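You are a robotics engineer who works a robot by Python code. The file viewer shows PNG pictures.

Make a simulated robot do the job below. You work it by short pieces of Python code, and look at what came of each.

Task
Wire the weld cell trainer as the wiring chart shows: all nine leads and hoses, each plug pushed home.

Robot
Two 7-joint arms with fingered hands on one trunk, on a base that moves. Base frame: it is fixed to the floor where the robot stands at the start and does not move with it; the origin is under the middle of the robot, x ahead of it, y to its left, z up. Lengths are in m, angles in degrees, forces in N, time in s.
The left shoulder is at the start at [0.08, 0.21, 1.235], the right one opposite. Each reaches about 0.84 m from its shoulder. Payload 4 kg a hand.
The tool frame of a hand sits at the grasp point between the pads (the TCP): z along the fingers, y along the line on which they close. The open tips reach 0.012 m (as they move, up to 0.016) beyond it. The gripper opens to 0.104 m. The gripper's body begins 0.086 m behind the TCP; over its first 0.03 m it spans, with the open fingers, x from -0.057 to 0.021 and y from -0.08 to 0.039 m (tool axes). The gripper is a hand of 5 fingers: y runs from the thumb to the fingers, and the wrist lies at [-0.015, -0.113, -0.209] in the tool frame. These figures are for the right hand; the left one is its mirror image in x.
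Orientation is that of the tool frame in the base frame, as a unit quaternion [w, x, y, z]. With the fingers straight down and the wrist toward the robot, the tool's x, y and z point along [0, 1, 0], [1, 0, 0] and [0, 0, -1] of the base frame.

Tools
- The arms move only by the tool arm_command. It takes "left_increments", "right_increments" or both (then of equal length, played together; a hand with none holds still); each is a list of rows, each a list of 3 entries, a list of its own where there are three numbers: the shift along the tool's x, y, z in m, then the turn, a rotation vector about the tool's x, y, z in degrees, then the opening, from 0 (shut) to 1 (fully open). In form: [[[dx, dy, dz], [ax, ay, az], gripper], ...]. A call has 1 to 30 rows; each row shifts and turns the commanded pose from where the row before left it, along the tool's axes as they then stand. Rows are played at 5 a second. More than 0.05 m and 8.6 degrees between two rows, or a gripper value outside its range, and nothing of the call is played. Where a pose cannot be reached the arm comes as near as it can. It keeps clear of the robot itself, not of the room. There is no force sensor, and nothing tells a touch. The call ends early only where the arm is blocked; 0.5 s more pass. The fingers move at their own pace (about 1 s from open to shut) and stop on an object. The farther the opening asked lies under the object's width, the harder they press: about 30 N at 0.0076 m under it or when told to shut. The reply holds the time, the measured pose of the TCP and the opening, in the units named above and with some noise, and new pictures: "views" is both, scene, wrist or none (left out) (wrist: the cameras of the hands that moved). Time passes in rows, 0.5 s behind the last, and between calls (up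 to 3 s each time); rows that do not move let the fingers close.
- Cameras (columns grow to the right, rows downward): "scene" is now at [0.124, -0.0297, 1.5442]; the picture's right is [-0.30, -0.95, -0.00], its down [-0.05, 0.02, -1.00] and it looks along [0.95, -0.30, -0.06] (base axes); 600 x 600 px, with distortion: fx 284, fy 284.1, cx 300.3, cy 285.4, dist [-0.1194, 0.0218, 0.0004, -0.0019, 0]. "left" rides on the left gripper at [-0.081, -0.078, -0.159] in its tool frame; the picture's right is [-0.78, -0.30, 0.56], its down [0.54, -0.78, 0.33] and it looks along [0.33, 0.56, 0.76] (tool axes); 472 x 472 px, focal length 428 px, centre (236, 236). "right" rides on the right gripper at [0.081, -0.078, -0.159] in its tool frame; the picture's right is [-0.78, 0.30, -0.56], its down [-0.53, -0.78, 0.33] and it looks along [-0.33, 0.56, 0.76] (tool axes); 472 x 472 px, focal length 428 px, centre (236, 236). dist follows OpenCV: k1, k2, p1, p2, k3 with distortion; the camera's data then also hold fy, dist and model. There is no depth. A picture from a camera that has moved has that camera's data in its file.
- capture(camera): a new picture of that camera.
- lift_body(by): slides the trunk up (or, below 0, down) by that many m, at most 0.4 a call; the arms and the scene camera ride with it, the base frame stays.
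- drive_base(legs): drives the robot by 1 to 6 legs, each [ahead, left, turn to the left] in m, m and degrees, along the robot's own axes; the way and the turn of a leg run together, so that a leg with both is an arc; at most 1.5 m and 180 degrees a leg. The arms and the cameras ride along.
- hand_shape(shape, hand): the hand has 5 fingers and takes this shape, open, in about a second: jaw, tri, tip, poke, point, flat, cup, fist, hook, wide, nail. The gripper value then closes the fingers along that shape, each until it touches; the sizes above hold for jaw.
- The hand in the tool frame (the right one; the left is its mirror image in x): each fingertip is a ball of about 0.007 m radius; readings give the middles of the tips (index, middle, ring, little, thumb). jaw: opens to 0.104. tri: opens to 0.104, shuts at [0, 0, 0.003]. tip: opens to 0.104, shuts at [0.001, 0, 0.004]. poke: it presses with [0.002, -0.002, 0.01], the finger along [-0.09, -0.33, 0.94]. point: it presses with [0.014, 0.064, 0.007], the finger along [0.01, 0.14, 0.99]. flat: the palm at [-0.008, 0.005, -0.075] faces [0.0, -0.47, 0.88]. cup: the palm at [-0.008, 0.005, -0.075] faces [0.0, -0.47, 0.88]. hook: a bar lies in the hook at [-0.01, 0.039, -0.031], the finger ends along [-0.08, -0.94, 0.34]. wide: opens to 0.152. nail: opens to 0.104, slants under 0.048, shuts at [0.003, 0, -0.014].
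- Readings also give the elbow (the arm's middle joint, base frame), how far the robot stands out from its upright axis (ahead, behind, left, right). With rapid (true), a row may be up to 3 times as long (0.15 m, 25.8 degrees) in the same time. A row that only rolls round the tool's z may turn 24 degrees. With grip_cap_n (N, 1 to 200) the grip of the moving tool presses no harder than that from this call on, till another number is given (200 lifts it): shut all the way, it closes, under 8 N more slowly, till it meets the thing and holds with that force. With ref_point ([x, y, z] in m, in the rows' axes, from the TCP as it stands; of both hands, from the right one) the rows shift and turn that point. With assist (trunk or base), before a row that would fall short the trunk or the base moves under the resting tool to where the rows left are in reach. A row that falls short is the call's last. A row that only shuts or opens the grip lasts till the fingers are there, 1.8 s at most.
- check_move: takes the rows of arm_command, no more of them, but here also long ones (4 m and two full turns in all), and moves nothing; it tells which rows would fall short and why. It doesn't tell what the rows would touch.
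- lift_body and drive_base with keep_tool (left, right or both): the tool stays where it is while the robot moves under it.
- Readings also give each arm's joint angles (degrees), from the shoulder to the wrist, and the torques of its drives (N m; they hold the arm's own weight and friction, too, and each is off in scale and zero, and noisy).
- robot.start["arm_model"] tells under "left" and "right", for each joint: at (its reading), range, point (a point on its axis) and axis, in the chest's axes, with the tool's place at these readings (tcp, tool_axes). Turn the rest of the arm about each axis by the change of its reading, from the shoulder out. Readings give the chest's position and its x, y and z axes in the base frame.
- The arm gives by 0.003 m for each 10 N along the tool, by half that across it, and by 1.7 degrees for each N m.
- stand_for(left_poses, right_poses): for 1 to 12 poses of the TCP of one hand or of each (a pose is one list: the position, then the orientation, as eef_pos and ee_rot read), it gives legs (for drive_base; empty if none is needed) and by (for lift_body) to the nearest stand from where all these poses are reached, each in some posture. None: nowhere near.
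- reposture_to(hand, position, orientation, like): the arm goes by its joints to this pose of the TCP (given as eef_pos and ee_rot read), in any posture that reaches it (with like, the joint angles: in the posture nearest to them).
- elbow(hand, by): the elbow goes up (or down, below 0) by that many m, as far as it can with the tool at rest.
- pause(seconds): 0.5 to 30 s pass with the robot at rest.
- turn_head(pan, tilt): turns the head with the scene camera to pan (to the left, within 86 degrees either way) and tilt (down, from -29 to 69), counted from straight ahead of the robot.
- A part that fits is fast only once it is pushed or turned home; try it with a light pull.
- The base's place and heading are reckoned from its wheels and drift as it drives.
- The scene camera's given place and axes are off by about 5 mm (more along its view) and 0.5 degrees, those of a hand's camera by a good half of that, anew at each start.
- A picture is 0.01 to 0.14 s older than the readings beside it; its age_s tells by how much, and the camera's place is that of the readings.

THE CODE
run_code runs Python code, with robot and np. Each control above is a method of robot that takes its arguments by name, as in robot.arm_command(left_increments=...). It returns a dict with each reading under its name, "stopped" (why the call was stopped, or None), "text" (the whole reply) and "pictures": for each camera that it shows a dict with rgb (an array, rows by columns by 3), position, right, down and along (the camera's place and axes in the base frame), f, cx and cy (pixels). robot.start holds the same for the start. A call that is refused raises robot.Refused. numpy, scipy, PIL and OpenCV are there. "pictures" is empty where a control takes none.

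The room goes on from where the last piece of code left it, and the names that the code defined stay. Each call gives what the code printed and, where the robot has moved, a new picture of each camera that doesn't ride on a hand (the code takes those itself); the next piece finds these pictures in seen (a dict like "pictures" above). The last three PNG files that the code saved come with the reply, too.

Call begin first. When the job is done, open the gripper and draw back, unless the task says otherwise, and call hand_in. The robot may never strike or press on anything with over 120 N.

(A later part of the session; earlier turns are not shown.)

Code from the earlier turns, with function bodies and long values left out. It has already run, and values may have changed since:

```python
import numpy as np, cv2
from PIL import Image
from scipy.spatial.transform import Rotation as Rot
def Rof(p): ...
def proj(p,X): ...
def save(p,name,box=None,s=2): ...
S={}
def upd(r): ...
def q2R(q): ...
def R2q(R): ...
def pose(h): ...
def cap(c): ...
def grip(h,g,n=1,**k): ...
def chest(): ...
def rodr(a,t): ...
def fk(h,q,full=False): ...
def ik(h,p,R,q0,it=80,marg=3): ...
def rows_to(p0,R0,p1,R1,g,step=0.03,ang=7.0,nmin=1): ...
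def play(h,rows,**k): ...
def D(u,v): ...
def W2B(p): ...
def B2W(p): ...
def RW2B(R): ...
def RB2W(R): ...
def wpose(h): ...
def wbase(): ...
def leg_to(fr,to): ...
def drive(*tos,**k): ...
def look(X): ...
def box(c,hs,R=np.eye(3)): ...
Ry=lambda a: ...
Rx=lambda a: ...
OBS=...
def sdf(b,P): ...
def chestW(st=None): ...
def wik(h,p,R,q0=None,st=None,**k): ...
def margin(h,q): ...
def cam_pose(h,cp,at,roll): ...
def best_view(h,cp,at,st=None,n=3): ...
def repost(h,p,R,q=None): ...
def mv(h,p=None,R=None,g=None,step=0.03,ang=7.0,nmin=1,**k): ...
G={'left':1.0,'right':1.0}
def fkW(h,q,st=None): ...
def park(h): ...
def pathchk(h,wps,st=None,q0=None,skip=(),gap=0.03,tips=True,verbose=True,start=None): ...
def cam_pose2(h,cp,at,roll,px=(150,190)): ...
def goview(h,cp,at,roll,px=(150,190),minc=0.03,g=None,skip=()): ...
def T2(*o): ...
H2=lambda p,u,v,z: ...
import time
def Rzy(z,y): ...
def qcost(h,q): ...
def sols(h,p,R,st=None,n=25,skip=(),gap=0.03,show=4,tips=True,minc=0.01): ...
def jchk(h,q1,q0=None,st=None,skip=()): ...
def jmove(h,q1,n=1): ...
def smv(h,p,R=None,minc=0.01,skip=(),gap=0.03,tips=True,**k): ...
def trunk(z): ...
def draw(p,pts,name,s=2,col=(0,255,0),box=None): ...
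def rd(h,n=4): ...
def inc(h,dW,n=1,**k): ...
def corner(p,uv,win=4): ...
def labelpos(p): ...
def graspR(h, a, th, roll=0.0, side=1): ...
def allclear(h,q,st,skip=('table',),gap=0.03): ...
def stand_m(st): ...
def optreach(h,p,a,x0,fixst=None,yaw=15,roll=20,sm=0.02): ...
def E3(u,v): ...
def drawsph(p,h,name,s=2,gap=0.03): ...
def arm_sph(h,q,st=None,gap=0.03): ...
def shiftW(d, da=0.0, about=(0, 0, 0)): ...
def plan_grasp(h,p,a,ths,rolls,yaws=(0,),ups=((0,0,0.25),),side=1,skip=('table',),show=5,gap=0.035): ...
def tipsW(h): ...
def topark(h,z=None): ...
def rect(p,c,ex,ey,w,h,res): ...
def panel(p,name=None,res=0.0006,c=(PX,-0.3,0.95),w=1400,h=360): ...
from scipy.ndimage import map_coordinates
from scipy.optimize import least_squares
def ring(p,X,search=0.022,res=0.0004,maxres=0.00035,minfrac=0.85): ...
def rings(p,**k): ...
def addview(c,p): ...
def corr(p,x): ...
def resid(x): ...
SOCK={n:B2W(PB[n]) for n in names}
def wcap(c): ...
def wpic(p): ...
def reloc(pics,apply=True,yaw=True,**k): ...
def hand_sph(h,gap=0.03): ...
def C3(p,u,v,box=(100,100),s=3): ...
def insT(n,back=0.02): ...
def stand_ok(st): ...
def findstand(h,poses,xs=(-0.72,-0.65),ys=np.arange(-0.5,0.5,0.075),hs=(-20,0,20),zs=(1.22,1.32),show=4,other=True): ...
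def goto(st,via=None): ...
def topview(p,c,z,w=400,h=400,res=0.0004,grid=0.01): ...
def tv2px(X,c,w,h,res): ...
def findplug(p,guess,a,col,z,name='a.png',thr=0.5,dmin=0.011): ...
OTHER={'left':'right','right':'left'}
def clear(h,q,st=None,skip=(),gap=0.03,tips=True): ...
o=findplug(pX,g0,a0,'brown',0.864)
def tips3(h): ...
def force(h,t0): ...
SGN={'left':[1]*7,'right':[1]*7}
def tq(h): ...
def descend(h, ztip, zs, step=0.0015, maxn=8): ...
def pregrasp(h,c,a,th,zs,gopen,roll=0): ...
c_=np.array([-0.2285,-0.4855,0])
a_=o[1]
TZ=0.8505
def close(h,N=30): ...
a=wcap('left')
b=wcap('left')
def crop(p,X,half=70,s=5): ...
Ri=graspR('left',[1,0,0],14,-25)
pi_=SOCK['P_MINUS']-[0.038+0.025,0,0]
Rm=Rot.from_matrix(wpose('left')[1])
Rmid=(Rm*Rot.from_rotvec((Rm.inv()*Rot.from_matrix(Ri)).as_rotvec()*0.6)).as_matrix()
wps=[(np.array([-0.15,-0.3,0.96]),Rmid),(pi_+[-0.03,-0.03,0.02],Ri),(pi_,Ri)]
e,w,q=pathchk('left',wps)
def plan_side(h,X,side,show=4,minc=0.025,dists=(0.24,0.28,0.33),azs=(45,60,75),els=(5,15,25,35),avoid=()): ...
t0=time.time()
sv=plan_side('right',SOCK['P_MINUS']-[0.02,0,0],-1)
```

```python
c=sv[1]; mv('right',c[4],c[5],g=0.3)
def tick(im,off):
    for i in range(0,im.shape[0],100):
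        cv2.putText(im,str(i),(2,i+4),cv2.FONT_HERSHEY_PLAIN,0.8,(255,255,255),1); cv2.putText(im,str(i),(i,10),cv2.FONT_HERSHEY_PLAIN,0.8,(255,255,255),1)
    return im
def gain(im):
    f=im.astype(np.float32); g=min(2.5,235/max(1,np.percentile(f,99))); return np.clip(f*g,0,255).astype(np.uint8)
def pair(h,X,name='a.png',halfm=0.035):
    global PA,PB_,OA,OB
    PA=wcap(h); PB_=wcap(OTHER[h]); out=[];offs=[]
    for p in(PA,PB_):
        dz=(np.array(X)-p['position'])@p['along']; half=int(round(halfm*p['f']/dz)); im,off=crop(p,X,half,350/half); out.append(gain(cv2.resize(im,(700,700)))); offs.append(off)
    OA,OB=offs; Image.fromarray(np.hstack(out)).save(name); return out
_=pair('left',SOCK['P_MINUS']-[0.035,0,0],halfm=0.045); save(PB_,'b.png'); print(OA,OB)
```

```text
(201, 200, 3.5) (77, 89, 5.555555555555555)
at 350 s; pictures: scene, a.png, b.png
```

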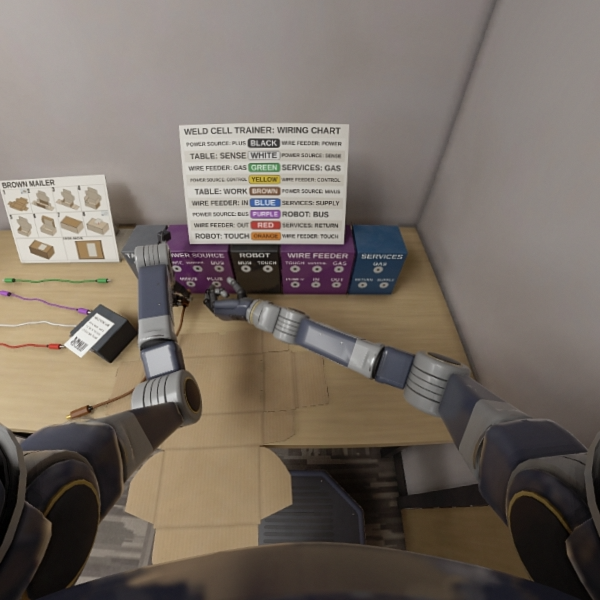

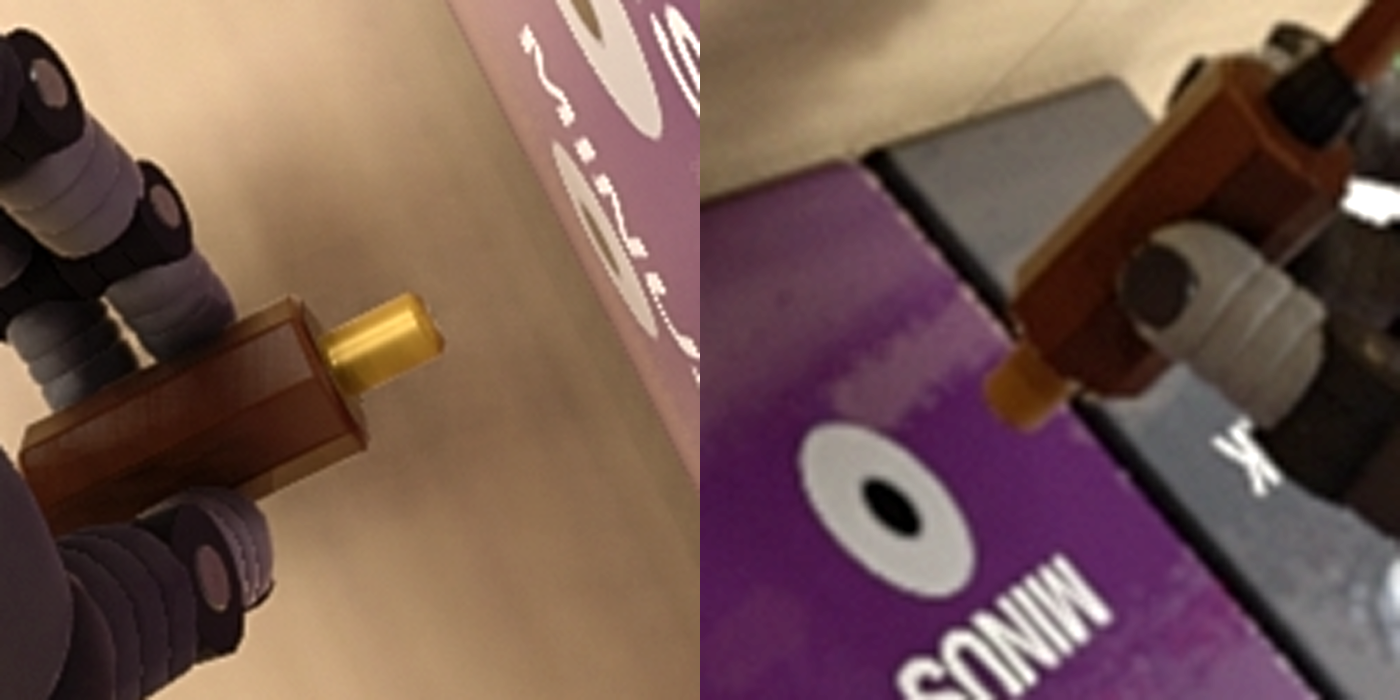

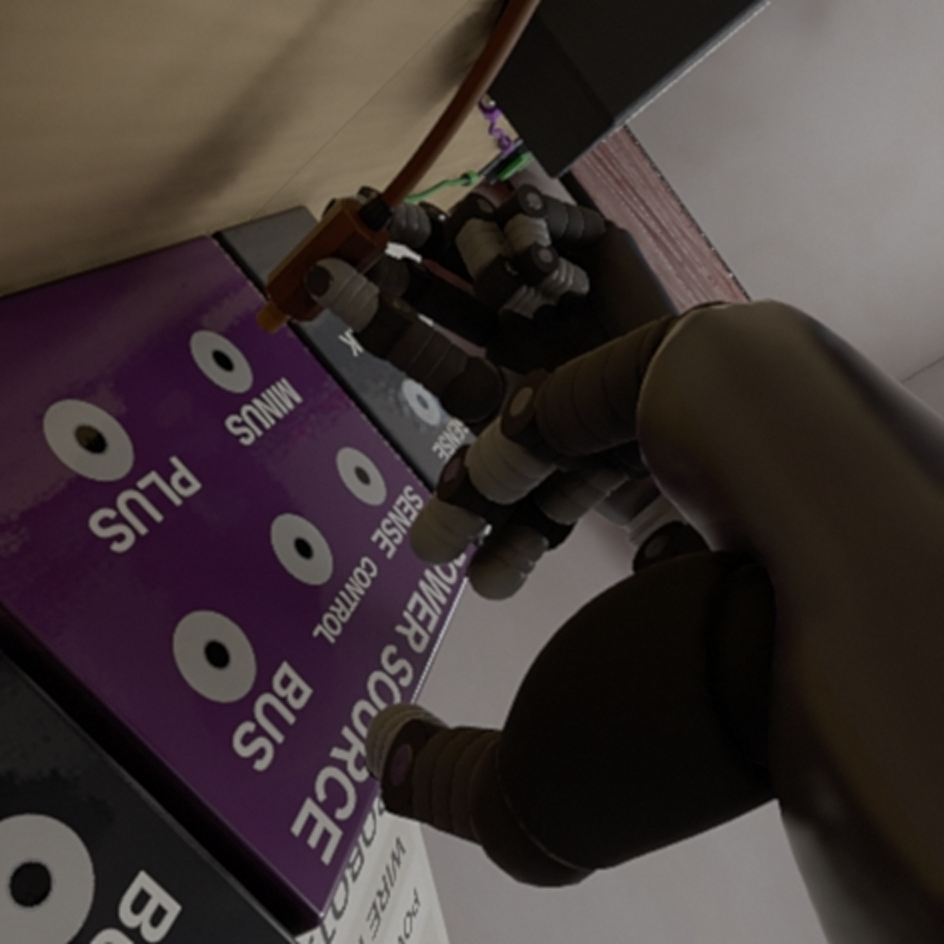

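```python
DIM=dict(brown=dict(rp=0.0046,lp=0.014,rb=0.0103,lb=0.041),black=dict(rp=0.0046,lp=0.014,rb=0.0103,lb=0.041))
RES=0.0001
def strip(p,T,a,x0=-0.06,x1=0.035,hw=0.02):
    v=(T-0.015*a)-p['position']; v/=np.linalg.norm(v); ey=np.cross(v,a); ey/=np.linalg.norm(ey)
    w=int(round((x1-x0)/RES))+1; h=2*int(round(hw/RES))+1
    return rect(p,T+a*(x0+x1)/2,a,ey,w,h,RES),ey,v
def fitview(p,T,a,D,so=0.005,ss=0.16):
    im,ey,v=strip(p,T,a); f=np.sqrt(im.astype(np.float32)+3); f=cv2.GaussianBlur(f,(0,0),sigmaX=6,sigmaY=1.5)
    gy=np.gradient(f,axis=0); g=np.sqrt((gy**2).sum(2)); g=np.minimum(g,np.percentile(g,99.5)); h=im.shape[0]; cy=(h-1)/2
    ob=abs(v@a)/np.sqrt(1-(v@a)**2)
    xp=np.linspace(-D['lp']+D['rb']*ob*0.8+0.001,-0.002,10) if v@a>0 else np.linspace(-D['lp']+0.002,-0.002,10)
    xb=np.linspace(-D['lp']-D['lb']+0.004,-D['lp']-0.003,24)
    def samp(x,y): return map_coordinates(g,[cy+y/RES,np.broadcast_to((x+0.06)/RES,y.shape)],order=1)
    best=(-1,)
    offs=np.arange(-so,so+1e-9,0.0001)[:,None]
    for s in np.arange(-ss,ss+1e-9,0.004):
        sp=[(samp(xp,offs+s*xp+r).mean(1)+samp(xp,offs+s*xp-r).mean(1)) for r in D['rp']+np.array([-0.0003,-0.00015,0,0.00015,0.0003])]
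        rs=D['rb']*np.arange(0.93,1.075,0.01); sb=[(samp(xb,offs+s*xb+r).mean(1)+samp(xb,offs+s*xb-r).mean(1)) for r in rs]
        sc=np.max(sp,0)+1.5*np.max(sb,0); i=int(sc.argmax())
        if sc[i]>best[0]: best=(sc[i],offs[i,0],s,D['rp']+0.00015*(np.argmax(sp,0)[i]-2),rs[np.argmax(sb,0)[i]])
    _,o,s,rp,rb=best
    # pin end along the axis
    f2=cv2.GaussianBlur(np.sqrt(im.astype(np.float32)+3),(0,0),2); r0=int(cy+o/RES); prof=f2[r0-15:r0+16].mean(0); gx=np.sqrt((np.gradient(prof,axis=0)**2).sum(1))
    xs=np.arange(len(gx))*RES-0.06; m=np.abs(xs-D['rp']*ob*0.8)<0.005; xt=xs[m][gx[m].argmax()]-D['rp']*ob*0.8
    return dict(o=o,s=s,rp=rp,rb=rb,xt=xt,ey=ey,v=v)
def fitplug(pics,T,a,D,sock=None,name='a.png',it=2,so=0.005,ss=0.16,axial=True):
    T=np.array(T,float); a=np.array(a,float)/np.linalg.norm(a)
    for k in range(it):
        F=[fitview(p,T,a,D,so if k==0 else 0.0015,ss if k==0 else 0.04) for p in pics]
        A=np.array([f['ey'] for f in F]+[a]); T=T+np.linalg.lstsq(A,[f['o'] for f in F]+[F[0]['xt'] if axial else 0],rcond=None)[0]
        a=a+np.linalg.lstsq(A,[f['s'] for f in F]+[0],rcond=None)[0]; a/=np.linalg.norm(a)
    out=[]
    for p,f in zip(pics,F):
        im,ey,v=strip(p,T,a); im=gain(im).copy(); cy=(im.shape[0]-1)/2; px=lambda x,y:(int(round((x+0.06)/RES)),int(round(cy+y/RES)))
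        for sg in(1,-1):
            for x in np.arange(-D['lp'],0.0001,0.002): cv2.circle(im,px(x,sg*f['rp']),1,(0,255,0),-1)
            for x in np.arange(-D['lp']-D['lb'],-D['lp']+0.0001,0.002): cv2.circle(im,px(x,sg*f['rb']),1,(0,255,0),-1)
        for x in np.arange(0,0.035,0.002): cv2.circle(im,px(x,0),1,(0,255,0),-1)
        if sock is not None:
            n=np.cross(a,ey); d=sock-p['position']; X=p['position']+d*((T-p['position'])@n)/(d@n); cv2.drawMarker(im,px((X-T)@a,(X-T)@ey),(255,0,0),cv2.MARKER_CROSS,13,1)
        out.append(im)
    if name: Image.fromarray(np.vstack(out)).save(name)
    print('fit rp',[round(f['rp']*1e3,2) for f in F],'rb',[round(f['rb']*1e3,2) for f in F],'xt',[round(f['xt']*1e3,1) for f in F],'view angle',np.degrees(np.arccos(abs(F[0]['ey']@F[-1]['ey']))).round(0))
    return T,a
def snap(p,maxd=0.004):
    # shift a picture's camera so that the rings it sees lie where the map has them (takes out the noise of the pose reading)
    o=rings(p,search=maxd,minfrac=0.8)
    if not o: return p,0
    f=lambda x:np.r_[((proj(corr(p,x),[SOCK[n] for n in o])-np.array([o[n][0] for n in o]))/0.2).ravel(),x[:3]/0.001,x[3:]/0.0012]
    s=least_squares(f,np.zeros(6),x_scale=0.001,loss='soft_l1'); print('snap',p['cam'],len(o),(Rof(p)@s.x[:3]*1000).round(1),np.degrees(s.x[3:]).round(2))
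    return corr(p,s.x),len(o)
pa,_=snap(PA); pb,_=snap(PB_)
p_,R_=PA['tool']; T,a=fitplug([pa,pb],p_+R_[:,2]*0.0035+np.array([0.037,0,0]),[1,0,0],DIM['brown'],SOCK['P_MINUS'])
print((T-SOCK['P_MINUS'])*1000,np.degrees(a))
```

```text
snap left 2 [0.3 0.3 0.7] [-0.01 -0.02  0.01]
snap right 5 [ 1.  -0.1 -0.6] [-0.04 -0.    0.01]
fit rp [np.float64(4.3), np.float64(4.75)] rb [np.float64(10.82), np.float64(9.89)] xt [np.float64(-0.1), np.float64(1.7)] view angle 85.0
[-26.0004  -0.0805   1.106 ] [57.25    2.1042  0.9063]
at 350 s; pictures: a.png
```

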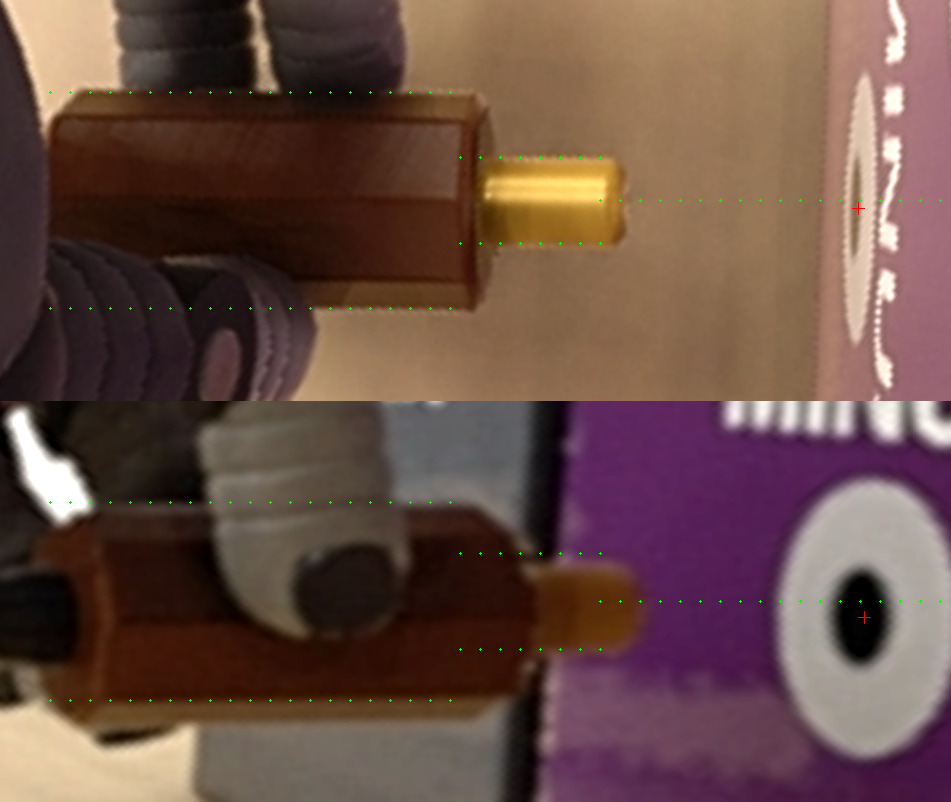

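```python
DIM=dict(brown=dict(rp=0.0044,lp=0.014,rb=0.010,lb=0.042),black=dict(rp=0.0044,lp=0.014,rb=0.010,lb=0.042))
def feat(im):
    f=im.astype(np.float32)+6; L=np.log(f); m=L.mean(2,keepdims=True); return np.concatenate([(L-m)*2.5,m*0.8],2)
def fitview(p,T,a,D,so=0.005,ss=0.16):
    im,ey,v=strip(p,T,a); f=cv2.GaussianBlur(feat(im),(0,0),sigmaX=6,sigmaY=1.5)
    gy=np.gradient(f,axis=0); g=np.sqrt((gy**2).sum(2)); g=g**0.7; h=im.shape[0]; cy=(h-1)/2
    ob=abs(v@a)/np.sqrt(1-(v@a)**2)
    xp=np.linspace(min(-D['lp']+D['rb']*ob*0.9+0.001,-0.004),-0.002,10) if v@a>0 else np.linspace(-D['lp']+0.002,-0.002,10)
    xb=np.linspace(-D['lp']-D['lb']+0.004,-D['lp']-0.003,24)
    def samp(x,y): return map_coordinates(g,[cy+y/RES,np.broadcast_to((x+0.06)/RES,y.shape)],order=1)
    best=(-1,); offs=np.arange(-so,so+1e-9,0.0001)[:,None]; rps=D['rp']+np.array([-0.00015,0,0.00015]); rs=D['rb']*np.arange(0.99,1.095,0.01)
    for s in np.arange(-ss,ss+1e-9,0.004):
        sp=[np.sqrt(samp(xp,offs+s*xp+r).mean(1)*samp(xp,offs+s*xp-r).mean(1)) for r in rps]
        sb=[np.sqrt(samp(xb,offs+s*xb+r).mean(1)*samp(xb,offs+s*xb-r).mean(1)) for r in rs]
        sc=np.max(sp,0)+1.5*np.max(sb,0); i=int(sc.argmax())
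        if sc[i]>best[0]: best=(sc[i],offs[i,0],s,rps[np.argmax(sp,0)[i]],rs[np.argmax(sb,0)[i]])
    _,o,s,rp,rb=best
    f2=cv2.GaussianBlur(feat(im),(0,0),2.5); r0=int(cy+o/RES); gx=np.sqrt((np.gradient(f2[r0-15:r0+16],axis=1)**2).sum(2)).mean(0)
    xs=np.arange(len(gx))*RES-0.06-D['rp']*ob*0.8; m=np.nonzero(np.abs(xs)<0.005)[0]; pk=[i for i in m if gx[i]>=gx[i-1] and gx[i]>=gx[i+1] and gx[i]>0.45*gx[m].max()]
    return dict(o=o,s=s,rp=rp,rb=rb,xt=xs[pk[-1]] if pk else 0.,ey=ey,v=v)
T,a=fitplug([pa,pb],p_+R_[:,2]*0.0035+np.array([0.037,0,0]),[1,0,0],DIM['brown'],SOCK['P_MINUS'])
print((T-SOCK['P_MINUS'])*1000,np.degrees(a))
```

```text
fit rp [np.float64(4.25), np.float64(4.4)] rb [np.float64(10.6), np.float64(9.9)] xt [np.float64(0.0), np.float64(-0.5)] view angle 86.0
[-24.0858  -0.3763   1.144 ] [57.2734  1.4088  0.7586]
at 350 s; pictures: a.png
```

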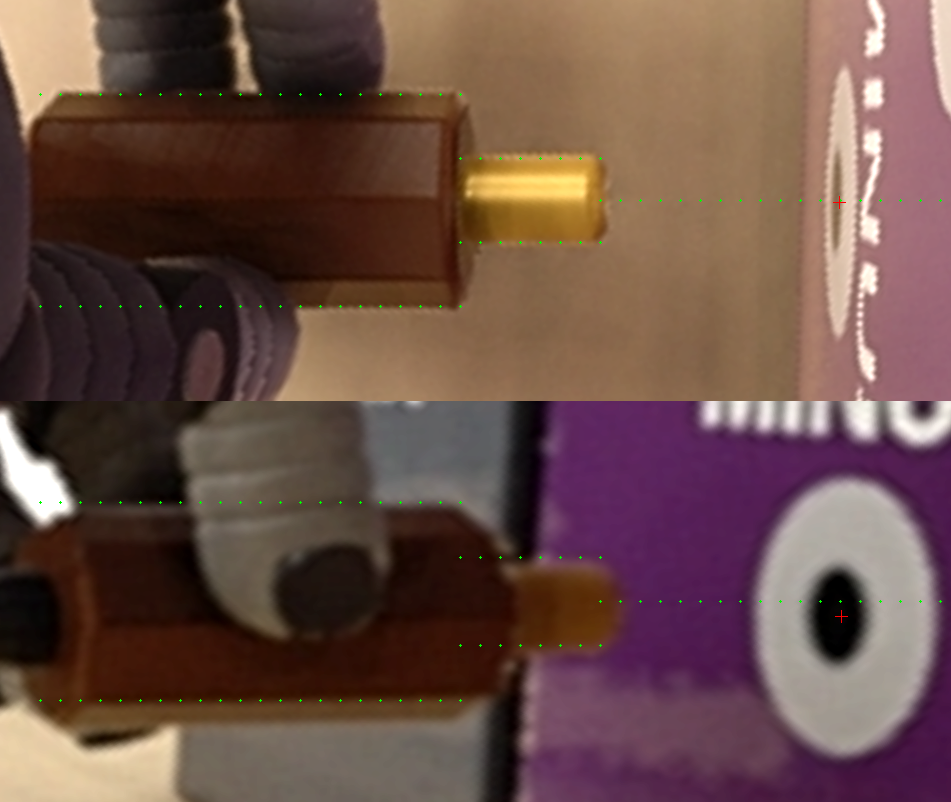

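```python
def fitview(p,T,a,D,so=0.005,ss=0.16):
    im,ey,v=strip(p,T,a); f=cv2.GaussianBlur(feat(im),(0,0),sigmaX=6,sigmaY=1.5)
    gy=np.gradient(f,axis=0); g=np.sqrt((gy**2).sum(2)); g=g**0.7; h=im.shape[0]; cy=(h-1)/2
    ob=abs(v@a)/np.sqrt(1-(v@a)**2)
    xp=np.linspace(min(-D['lp']+D['rb']*ob*0.9+0.0015,-0.004),-0.002,10) if v@a>0 else np.linspace(-D['lp']+0.003,-0.002,10)
    xb=np.linspace(-D['lp']-D['lb']+0.004,-D['lp']-0.003,24)
    def samp(x,y): return map_coordinates(g,[cy+y/RES,np.broadcast_to((x+0.06)/RES,y.shape)],order=1)
    best=(-1,); offs=np.arange(-so,so+1e-9,0.0001)[:,None]; rps=D['rp']+np.array([-0.00015,0,0.00015]); rs=D['rb']*np.arange(0.99,1.095,0.01)
    for s in np.arange(-ss,ss+1e-9,0.004):
        sp=[np.sqrt(samp(xp,offs+s*xp+r).mean(1)*samp(xp,offs+s*xp-r).mean(1)) for r in rps]
        sb=[np.sqrt(samp(xb,offs+s*xb+r).mean(1)*samp(xb,offs+s*xb-r).mean(1)) for r in rs]
        sc=np.max(sp,0)**2*np.max(sb,0); i=int(sc.argmax())
        if sc[i]>best[0]: best=(sc[i],offs[i,0],s,rps[np.argmax(sp,0)[i]],rs[np.argmax(sb,0)[i]])
    _,o,s,rp,rb=best
    f2=cv2.GaussianBlur(feat(im),(0,0),2.5); r0=int(cy+o/RES); gx=np.sqrt((np.gradient(f2[r0-15:r0+16],axis=1)**2).sum(2)).mean(0)
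    xs=np.arange(len(gx))*RES-0.06-D['rp']*ob*0.8; m=np.nonzero(np.abs(xs)<0.005)[0]; pk=[i for i in m if gx[i]>=gx[i-1] and gx[i]>=gx[i+1] and gx[i]>0.45*gx[m].max()]
    return dict(o=o,s=s,rp=rp,rb=rb,xt=xs[pk[-1]] if pk else 0.,ey=ey,v=v)
T,a=fitplug([pa,pb],p_+R_[:,2]*0.0035+np.array([0.037,0,0]),[1,0,0],DIM['brown'],SOCK['P_MINUS'])
print((T-SOCK['P_MINUS'])*1000,np.degrees(a))
```

```text
fit rp [np.float64(4.25), np.float64(4.4)] rb [np.float64(10.6), np.float64(9.9)] xt [np.float64(0.0), np.float64(-0.5)] view angle 86.0
[-24.0835  -0.4758   1.1554] [57.2782  1.1806  0.7848]
at 350 s; pictures: a.png
```

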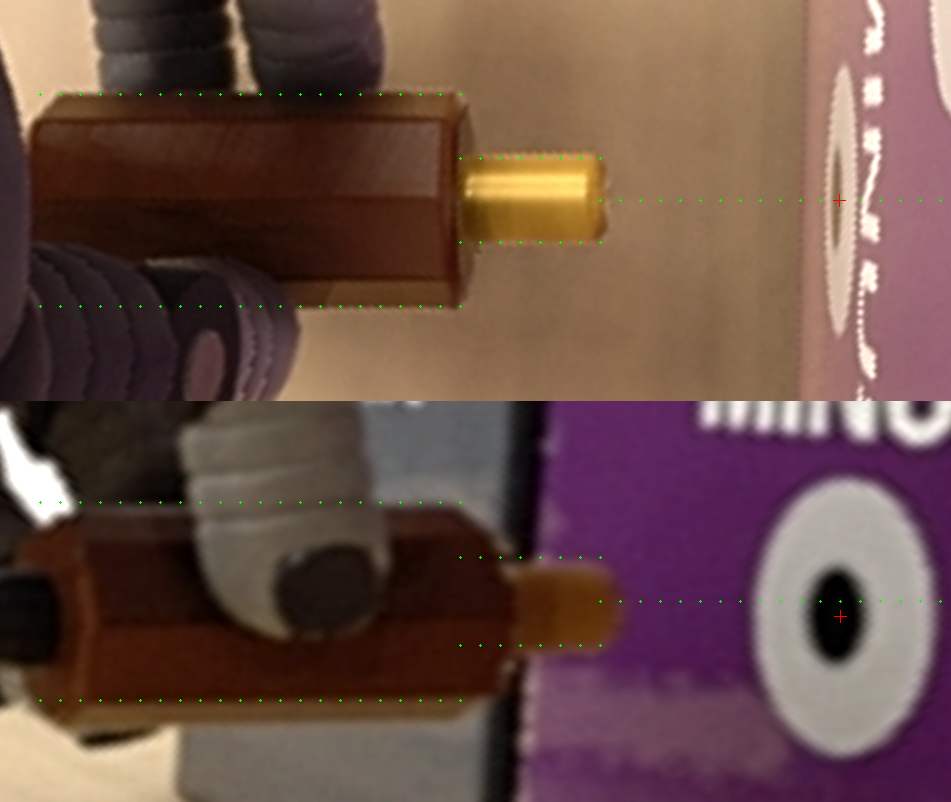

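```python
im,ey,v=strip(pb,T,a); print(im.shape,ey)
pr=im[:,540:580].mean(1); g=np.sqrt((np.gradient(cv2.GaussianBlur(feat(im),(0,0),sigmaX=6,sigmaY=1.5),axis=0)**2).sum(2))[:,540:580].mean(1)
for r_ in range(140,272,4): print(r_-200,pr[r_].round(0),round(float(g[r_]),3))
```

```text
(401, 951, 3) [ 0.0159 -0.1118 -0.9936]
-60 [53. 25. 52.] 0.016
-56 [52. 24. 51.] 0.01
-52 [52. 25. 51.] 0.026
-48 [55. 28. 51.] 0.053
-44 [60. 34. 52.] 0.074
-40 [65. 40. 51.] 0.078
-36 [66. 42. 44.] 0.093
-32 [62. 40. 33.] 0.118
-28 [58. 35. 22.] 0.143
-24 [53. 30. 13.] 0.144
-20 [50. 27.  8.] 0.091
-16 [49. 26.  6.] 0.046
-12 [48. 24.  5.] 0.04
-8 [47. 23.  4.] 0.015
-4 [46. 22.  4.] 0.006
0 [46. 22.  4.] 0.02
4 [46. 22.  4.] 0.014
8 [46. 22.  4.] 0.013
12 [46. 22.  4.] 0.019
16 [47. 23.  4.] 0.012
20 [48. 24.  5.] 0.009
24 [49. 24.  5.] 0.009
28 [50. 25.  5.] 0.012
32 [51. 25.  5.] 0.018
36 [51. 26.  6.] 0.075
40 [52. 27.  9.] 0.149
44 [54. 29. 16.] 0.178
48 [57. 32. 27.] 0.145
52 [57. 31. 35.] 0.109
56 [55. 29. 40.] 0.076
60 [55. 29. 45.] 0.036
64 [57. 31. 50.] 0.029
68 [61. 36. 54.] 0.028
at 350 s; pictures: none, as the robot has not moved
```

```python
def feat(im):
    f=im.astype(np.float32); m=f.mean(2,keepdims=True); loc=cv2.GaussianBlur(m,(0,0),25)[...,None]+15
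    return np.concatenate([(f-m)*2.0,m*1.0],2)/loc
def fitview(p,T,a,D,so=0.005,ss=0.16):
    im,ey,v=strip(p,T,a); f=cv2.GaussianBlur(feat(im),(0,0),sigmaX=6,sigmaY=1.5)
    gy=np.gradient(f,axis=0); g=np.sqrt((gy**2).sum(2)); g=g**0.7; h=im.shape[0]; cy=(h-1)/2
    ob=abs(v@a)/np.sqrt(1-(v@a)**2)
    xp=np.linspace(min(-D['lp']+D['rb']*ob*0.9+0.0015,-0.004),-0.002,10) if v@a>0 else np.linspace(-D['lp']+0.003,-0.002,10)
    xb=np.linspace(-D['lp']-D['lb']+0.004,-D['lp']-0.003,24)
    def samp(x,y): return map_coordinates(g,[cy+y/RES,np.broadcast_to((x+0.06)/RES,y.shape)],order=1)
    best=(-1,); offs=np.arange(-so,so+1e-9,0.0001)[:,None]; rps=D['rp']+np.arange(-0.0005,0.00041,0.00015); rs=D['rb']*np.arange(0.98,1.105,0.01)
    for s in np.arange(-ss,ss+1e-9,0.004):
        sp=[np.sqrt(samp(xp,offs+s*xp+r).mean(1)*samp(xp,offs+s*xp-r).mean(1)) for r in rps]
        sb=[np.sqrt(samp(xb,offs+s*xb+r).mean(1)*samp(xb,offs+s*xb-r).mean(1)) for r in rs]
        sc=np.max(sp,0)**2*np.max(sb,0); i=int(sc.argmax())
        if sc[i]>best[0]: best=(sc[i],offs[i,0],s,rps[np.argmax(sp,0)[i]],rs[np.argmax(sb,0)[i]])
    _,o,s,rp,rb=best
    f2=cv2.GaussianBlur(feat(im),(0,0),2.5); r0=int(cy+o/RES); gx=np.sqrt((np.gradient(f2[r0-15:r0+16],axis=1)**2).sum(2)).mean(0)
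    xs=np.arange(len(gx))*RES-0.06-D['rp']*ob*0.8; m=np.nonzero(np.abs(xs)<0.005)[0]; pk=[i for i in m if gx[i]>=gx[i-1] and gx[i]>=gx[i+1] and gx[i]>0.45*gx[m].max()]
    return dict(o=o,s=s,rp=rp,rb=rb,xt=xs[pk[-1]] if pk else 0.,ey=ey,v=v)
T,a=fitplug([pa,pb],p_+R_[:,2]*0.0035+np.array([0.037,0,0]),[1,0,0],DIM['brown'],SOCK['P_MINUS'])
print((T-SOCK['P_MINUS'])*1000,np.degrees(a))
```

```text
fit rp [np.float64(4.35), np.float64(4.2)] rb [np.float64(10.8), np.float64(10.6)] xt [np.float64(-0.1), np.float64(0.2)] view angle 85.0
[-24.1954  -0.2024   0.6154] [57.2125  1.7154  2.5683]
at 350 s; pictures: a.png
```

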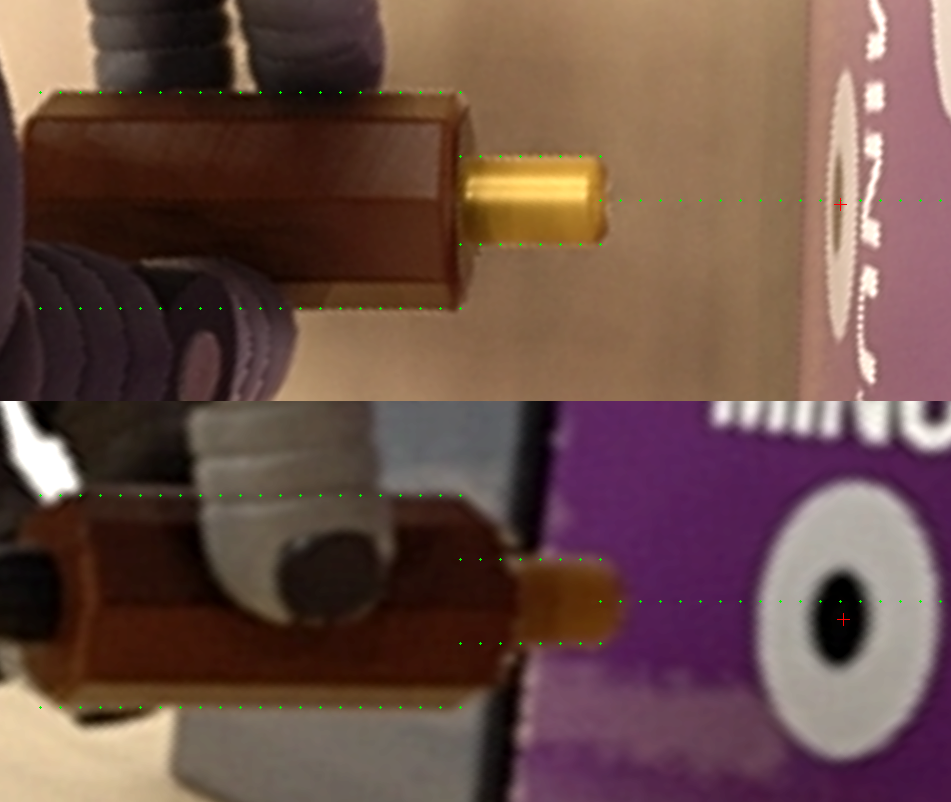

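```python
EX=np.array([1.,0,0]); CUR={}
def correct(h,T,a,target,rot=True,step=0.006):
    p,R=wpose(h); Rc=Rot.align_vectors([EX],[a])[0].as_matrix() if rot else np.eye(3)
    mv(h,np.array(target)+Rc@(p-T),Rc@R,step=step,ang=3,nmin=2)
def remember(h,T,a):
    p,R=wpose(h); CUR['Tt']=R.T@(T-p); CUR['at']=R.T@a
def predict(h):
    p,R=wpose(h); return p+R@CUR['Tt'],R@CUR['at']
def measure(h,col,sock,so=0.003,ss=0.08,name='a.png',**k):
    global pa,pb
    pa,_=snap(wcap(h)); pb,_=snap(wcap(OTHER[h])); T,a=predict(h)
    T,a=fitplug([pa,pb],T,a,DIM[col],SOCK[sock],name,so=so,ss=ss,**k); remember(h,T,a)
    print('tip-socket mm',((T-SOCK[sock])*1000).round(2),'yaw,pitch',np.degrees(a[1:]).round(1)); return T,a
remember('left',T,a)
correct('left',T,a,SOCK['P_MINUS']-[0.004,0,0]); print(clear('left',S['left_joint angles']))
T,a=measure('left','brown','P_MINUS')
```

```text
(0.027, 'trainer', 0)
snap right 5 [ 1.  -0.1 -0.6] [-0.04  0.    0.02]
fit rp [np.float64(4.35), np.float64(4.65)] rb [np.float64(10.7), np.float64(11.0)] xt [np.float64(-0.1), np.float64(3.9)] view angle 87.0
tip-socket mm [-8.16 -1.37 -0.1 ] yaw,pitch [-1.2 -1.3]
at 352 s; pictures: scene, a.png
```

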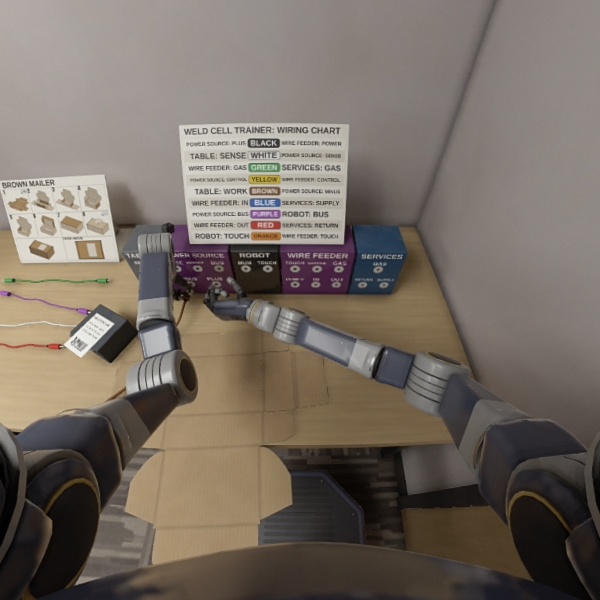

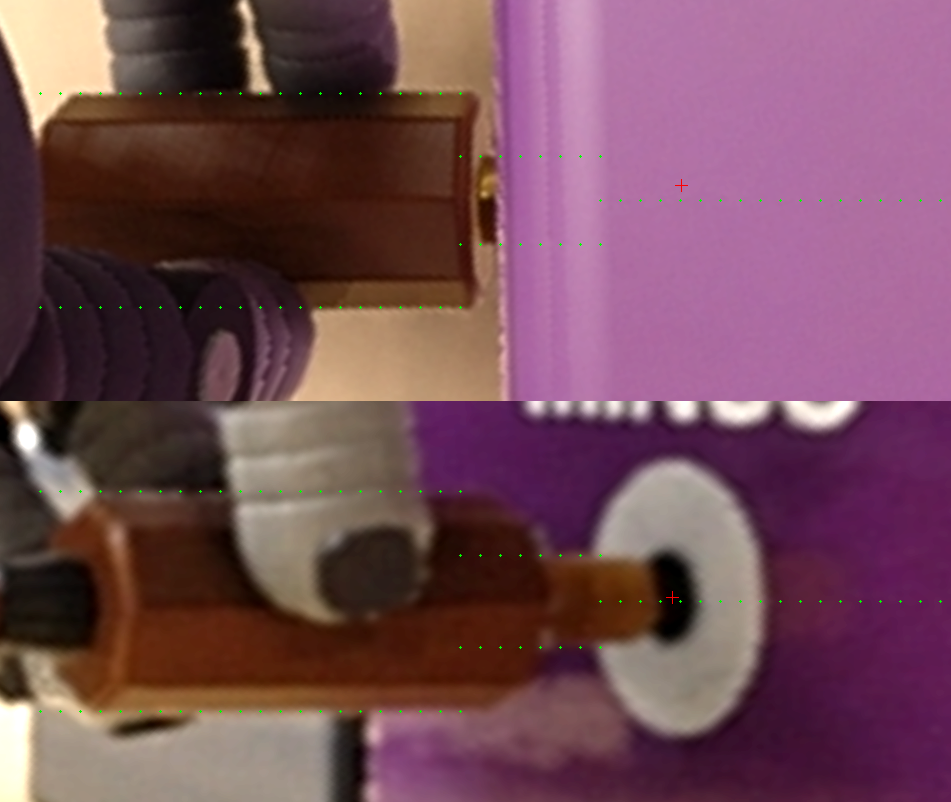

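```python
inc('left',[0,0.001,0]); upd(robot.pause(seconds=0.5))
t0q=tq('left'); x0=wpose('left')[0].copy()
def push(h,n,step=0.002,Fmax=12):
    for i in range(n):
        inc(h,[step,0,0]); F=force(h,t0q); print('  d',((wpose(h)[0]-x0)*1000).round(1),'F',F.round(1),'thumb',S[h+'_fingertips'][4])
        if abs(F[0])>Fmax: break
    return F
def sideview(h,sock,name='a.png'):
    p=wcap(OTHER[h]); p,_=snap(p); im=gain(strip(p,SOCK[sock],EX,-0.08,0.025,0.025)[0]); p2=wcap(h); im2=gain(strip(p2,SOCK[sock],EX,-0.08,0.025,0.025)[0])
    Image.fromarray(np.vstack([im2,im])).save(name)
push('left',6); sideview('left','P_MINUS')
```

```text
d [ 1.1  0.1 -1.5] F [ 0.9  0.2 -1.2] thumb [0.0004, -0.0174, 0.002]
  d [ 4.3  0.8 -0.1] F [ 1.2  0.  -1.6] thumb [0.0004, -0.0174, 0.002]
  d [5.5 1.7 0.2] F [ 0.9 -0.1 -1.8] thumb [0.0004, -0.0174, 0.002]
  d [ 6.4  0.1 -0.5] F [ 4.1 -0.3 -2.5] thumb [0.001, -0.0167, 0.0022]
  d [ 9.2  1.4 -1.8] F [ 2.7 -1.  -0.7] thumb [0.0017, -0.0161, 0.0021]
  d [10.5  0.6 -1.1] F [ 6.4  1.1 -3.7] thumb [0.0017, -0.0161, 0.0021]
snap right 5 [ 0.4 -0.2 -0.5] [-0.    0.04  0.02]
at 357 s; pictures: scene, a.png
```

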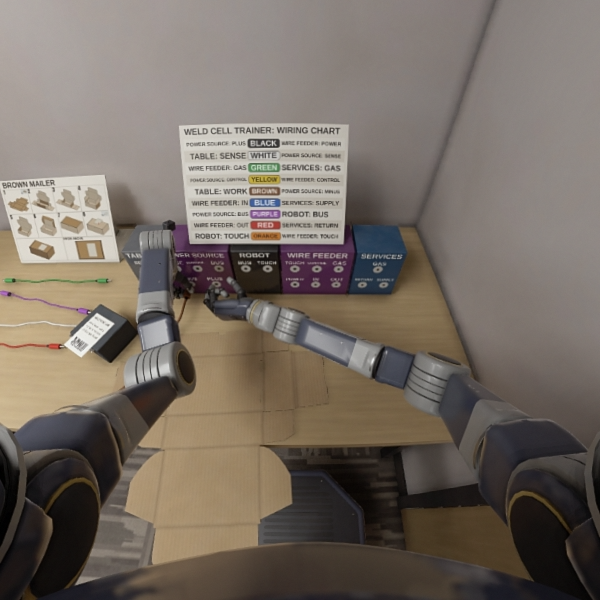

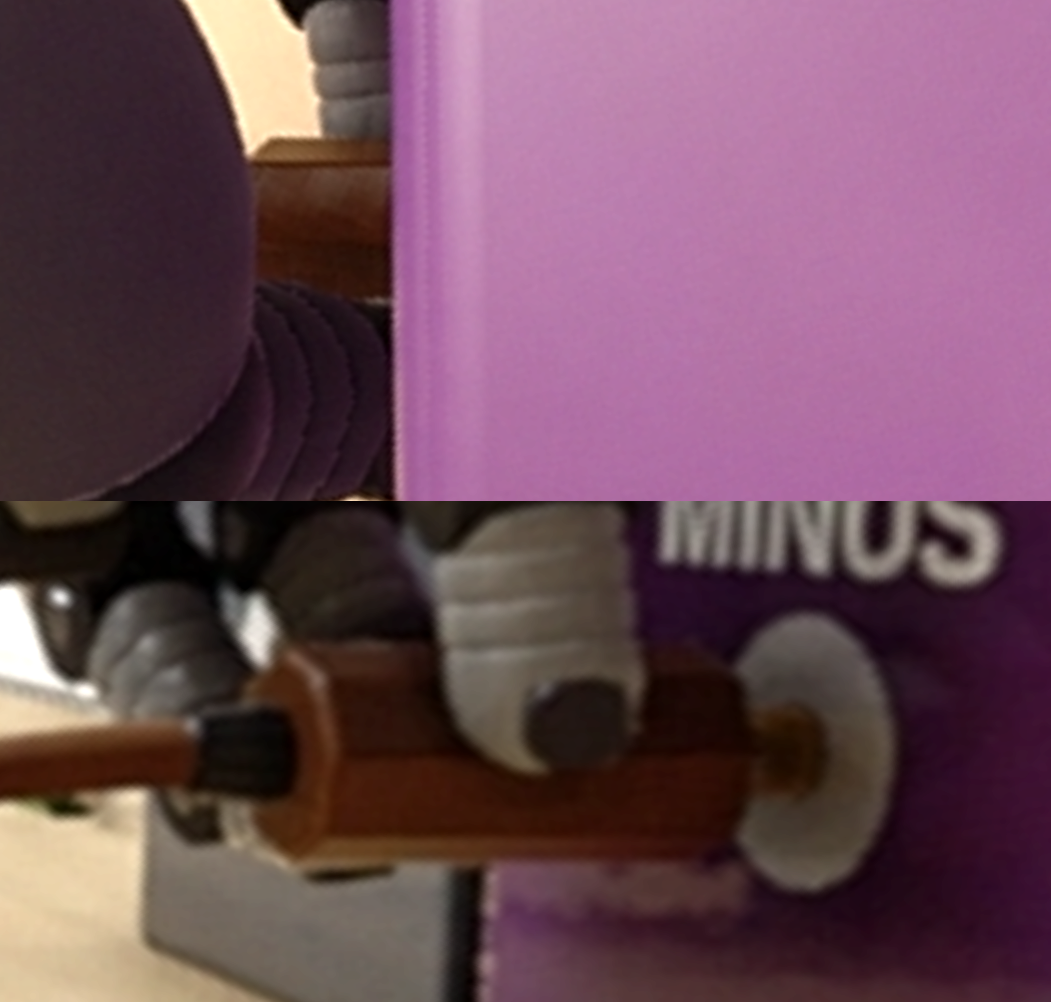

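```python
push('left',7,Fmax=16); sideview('left','P_MINUS'); print(clear('left',S['left_joint angles']))
```

```text
d [13.3 -0.7  0.5] F [ 5.5  1.4 -2.6] thumb [0.0017, -0.0161, 0.0021]
  d [13.9 -0.5  0.3] F [ 7.7  1.5 -3.8] thumb [0.0017, -0.0161, 0.0021]
  d [14.8  0.8 -0.8] F [11.6  1.  -4.4] thumb [0.0033, -0.0157, 0.0019]
  d [14.8  2.  -0.5] F [15.4 -0.7 -2.9] thumb [0.0017, -0.0176, 0.0017]
  d [14.6  2.2 -1.6] F [21.   0.7 -5.8] thumb [0.0031, -0.0171, 0.0015]
snap right 3 [ 1.1 -0.1 -1.2] [ 0.01 -0.01 -0.01]
(0.012, 'trainer', 0)
at 360 s; pictures: scene, a.png
```

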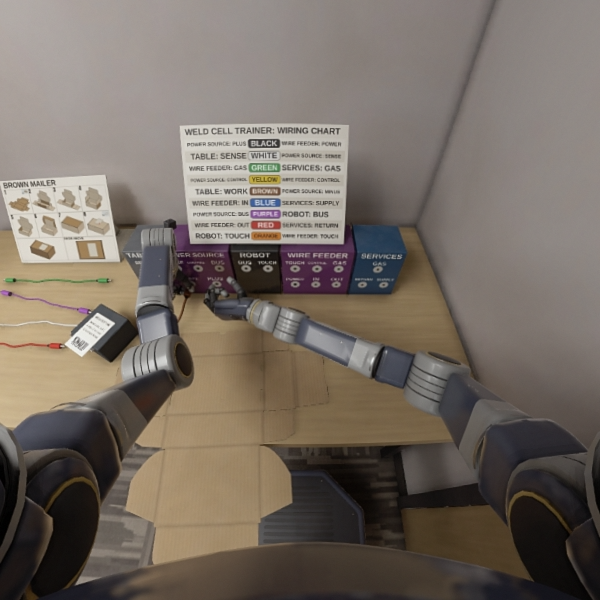

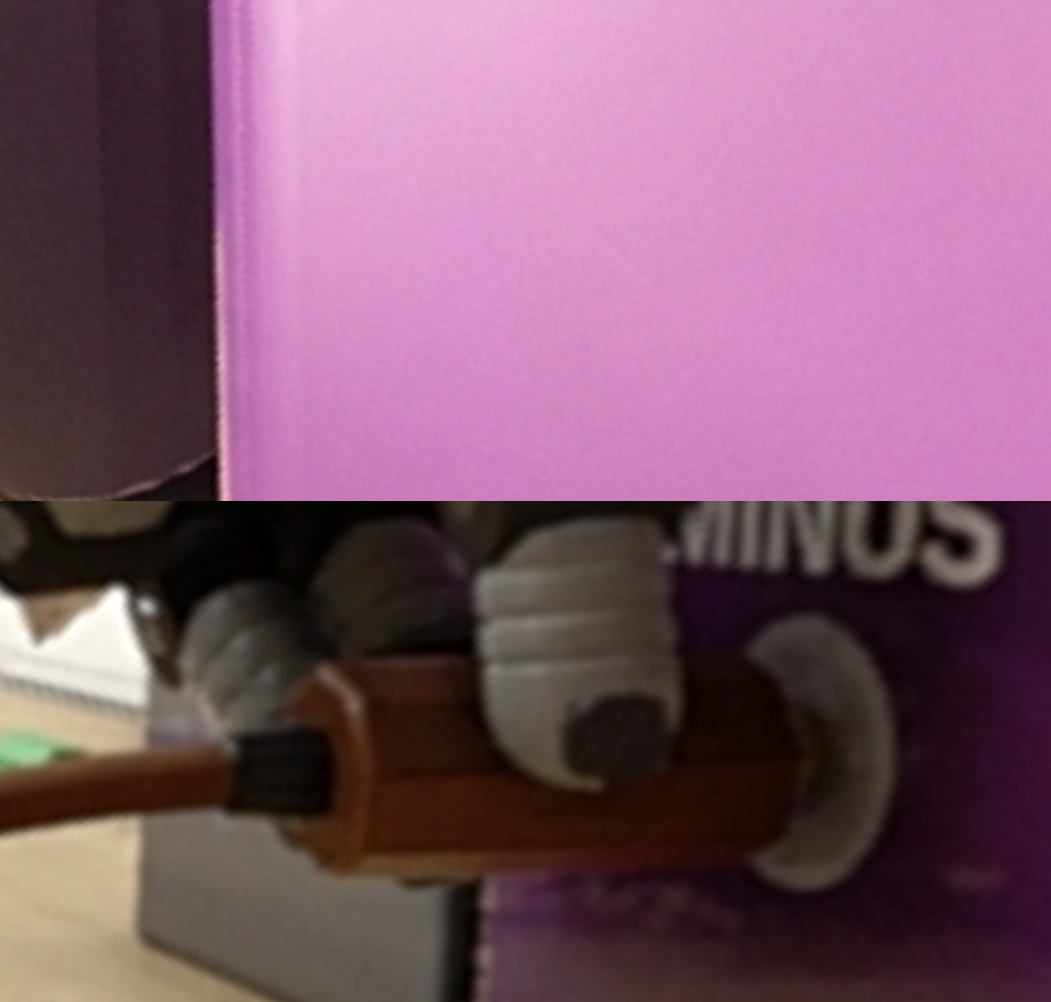

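```python
def st_(h): 
    F=force(h,t0q); p,R=wpose(h); print('  d',((p-x0)*1000).round(1),'F',F.round(1),'plug dir',np.degrees((R@CUR['at'])[1:]).round(1),'thumb',S[h+'_fingertips'][4]); return F
st_('left')
for i in range(3):
    inc('left',[0,0,0.001]); st_('left')
sideview('left','P_MINUS')
```

```text
d [14.6  2.2 -1.6] F [21.   0.7 -5.8] plug dir [-1.1 -2.1] thumb [0.0031, -0.0171, 0.0015]
  d [14.6  2.2 -1.5] F [20.9 -0.6 -4.6] plug dir [-1.  -2.1] thumb [0.0031, -0.0171, 0.0015]
  d [14.8  1.8 -0.7] F [21.1 -0.5 -4.2] plug dir [-1.2 -2.2] thumb [0.0021, -0.0167, 0.0017]
  d [15.4  1.9  0.3] F [19.5  0.4 -3.5] plug dir [-1.3 -2.1] thumb [0.0021, -0.0167, 0.0017]
snap right 3 [ 0.6 -0.8  1. ] [-0.01 -0.   -0.03]
at 361 s; pictures: scene, a.png
```

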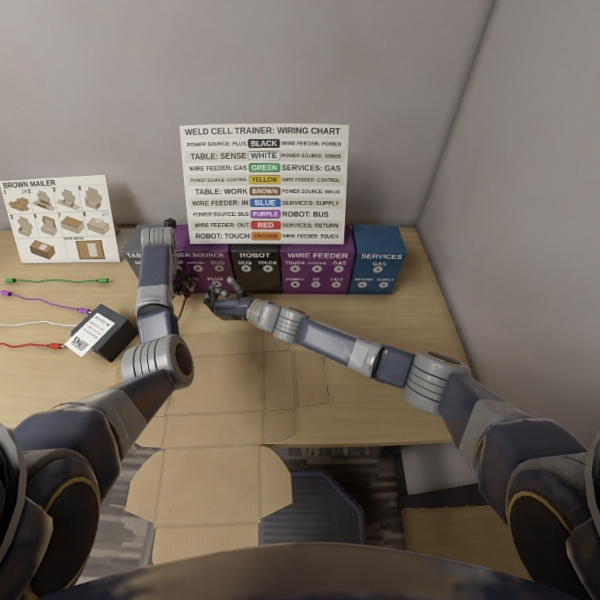

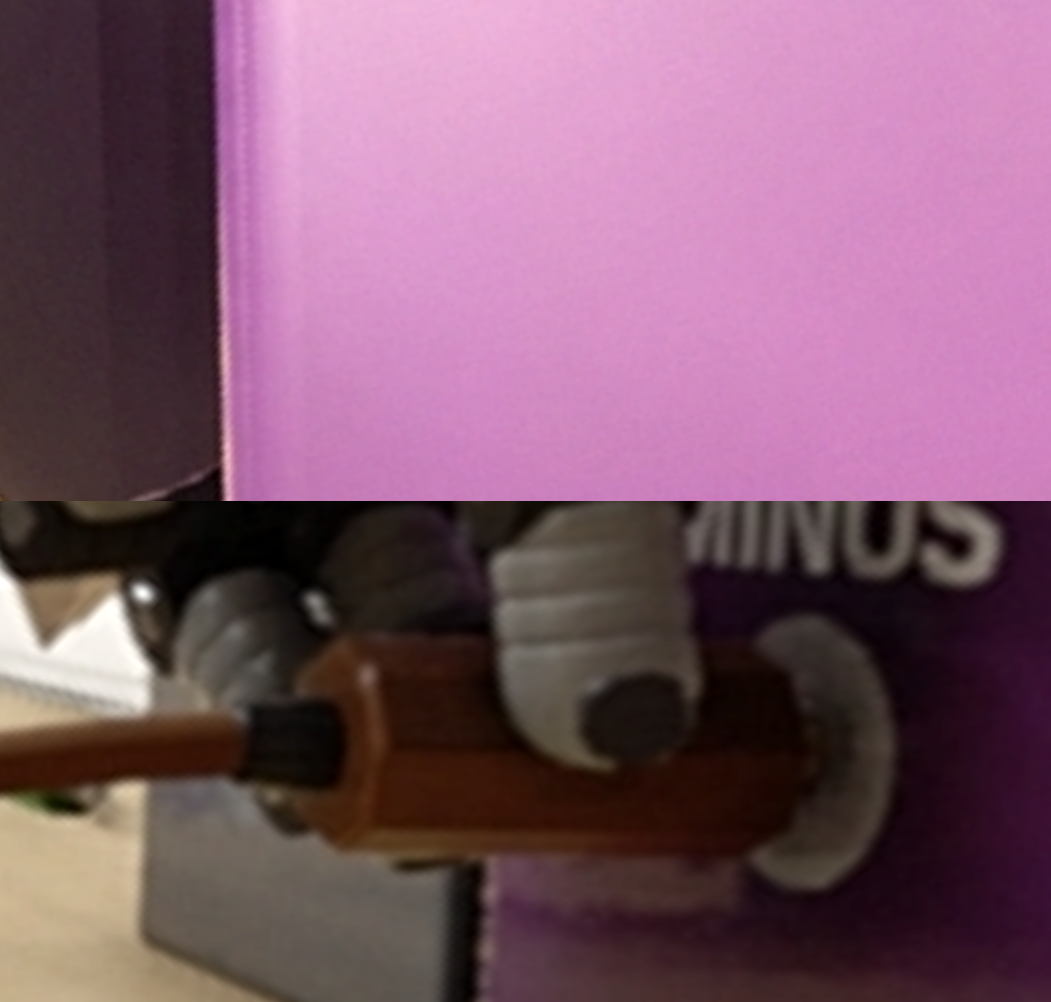

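```python
inc('left',[0,0,-0.0005])
for i in range(3):
    inc('left',[0,-0.001,0]); st_('left')
sideview('left','P_MINUS')
```

```text
d [15.2  1.4  0.5] F [19.8  0.2 -3.6] plug dir [-1.3 -2.1] thumb [0.0011, -0.017, 0.0018]
  d [16.9 -0.   0.7] F [19.7 -0.4 -3.4] plug dir [-1.3 -2.1] thumb [0.0011, -0.017, 0.0018]
  d [16.9 -0.9  0.7] F [19.2 -0.9 -4.5] plug dir [-1.3 -2.1] thumb [-0.0007, -0.0175, 0.002]
snap right 3 [ 0.6 -0.9  1. ] [-0.01  0.   -0.02]
at 363 s; pictures: scene, a.png
```

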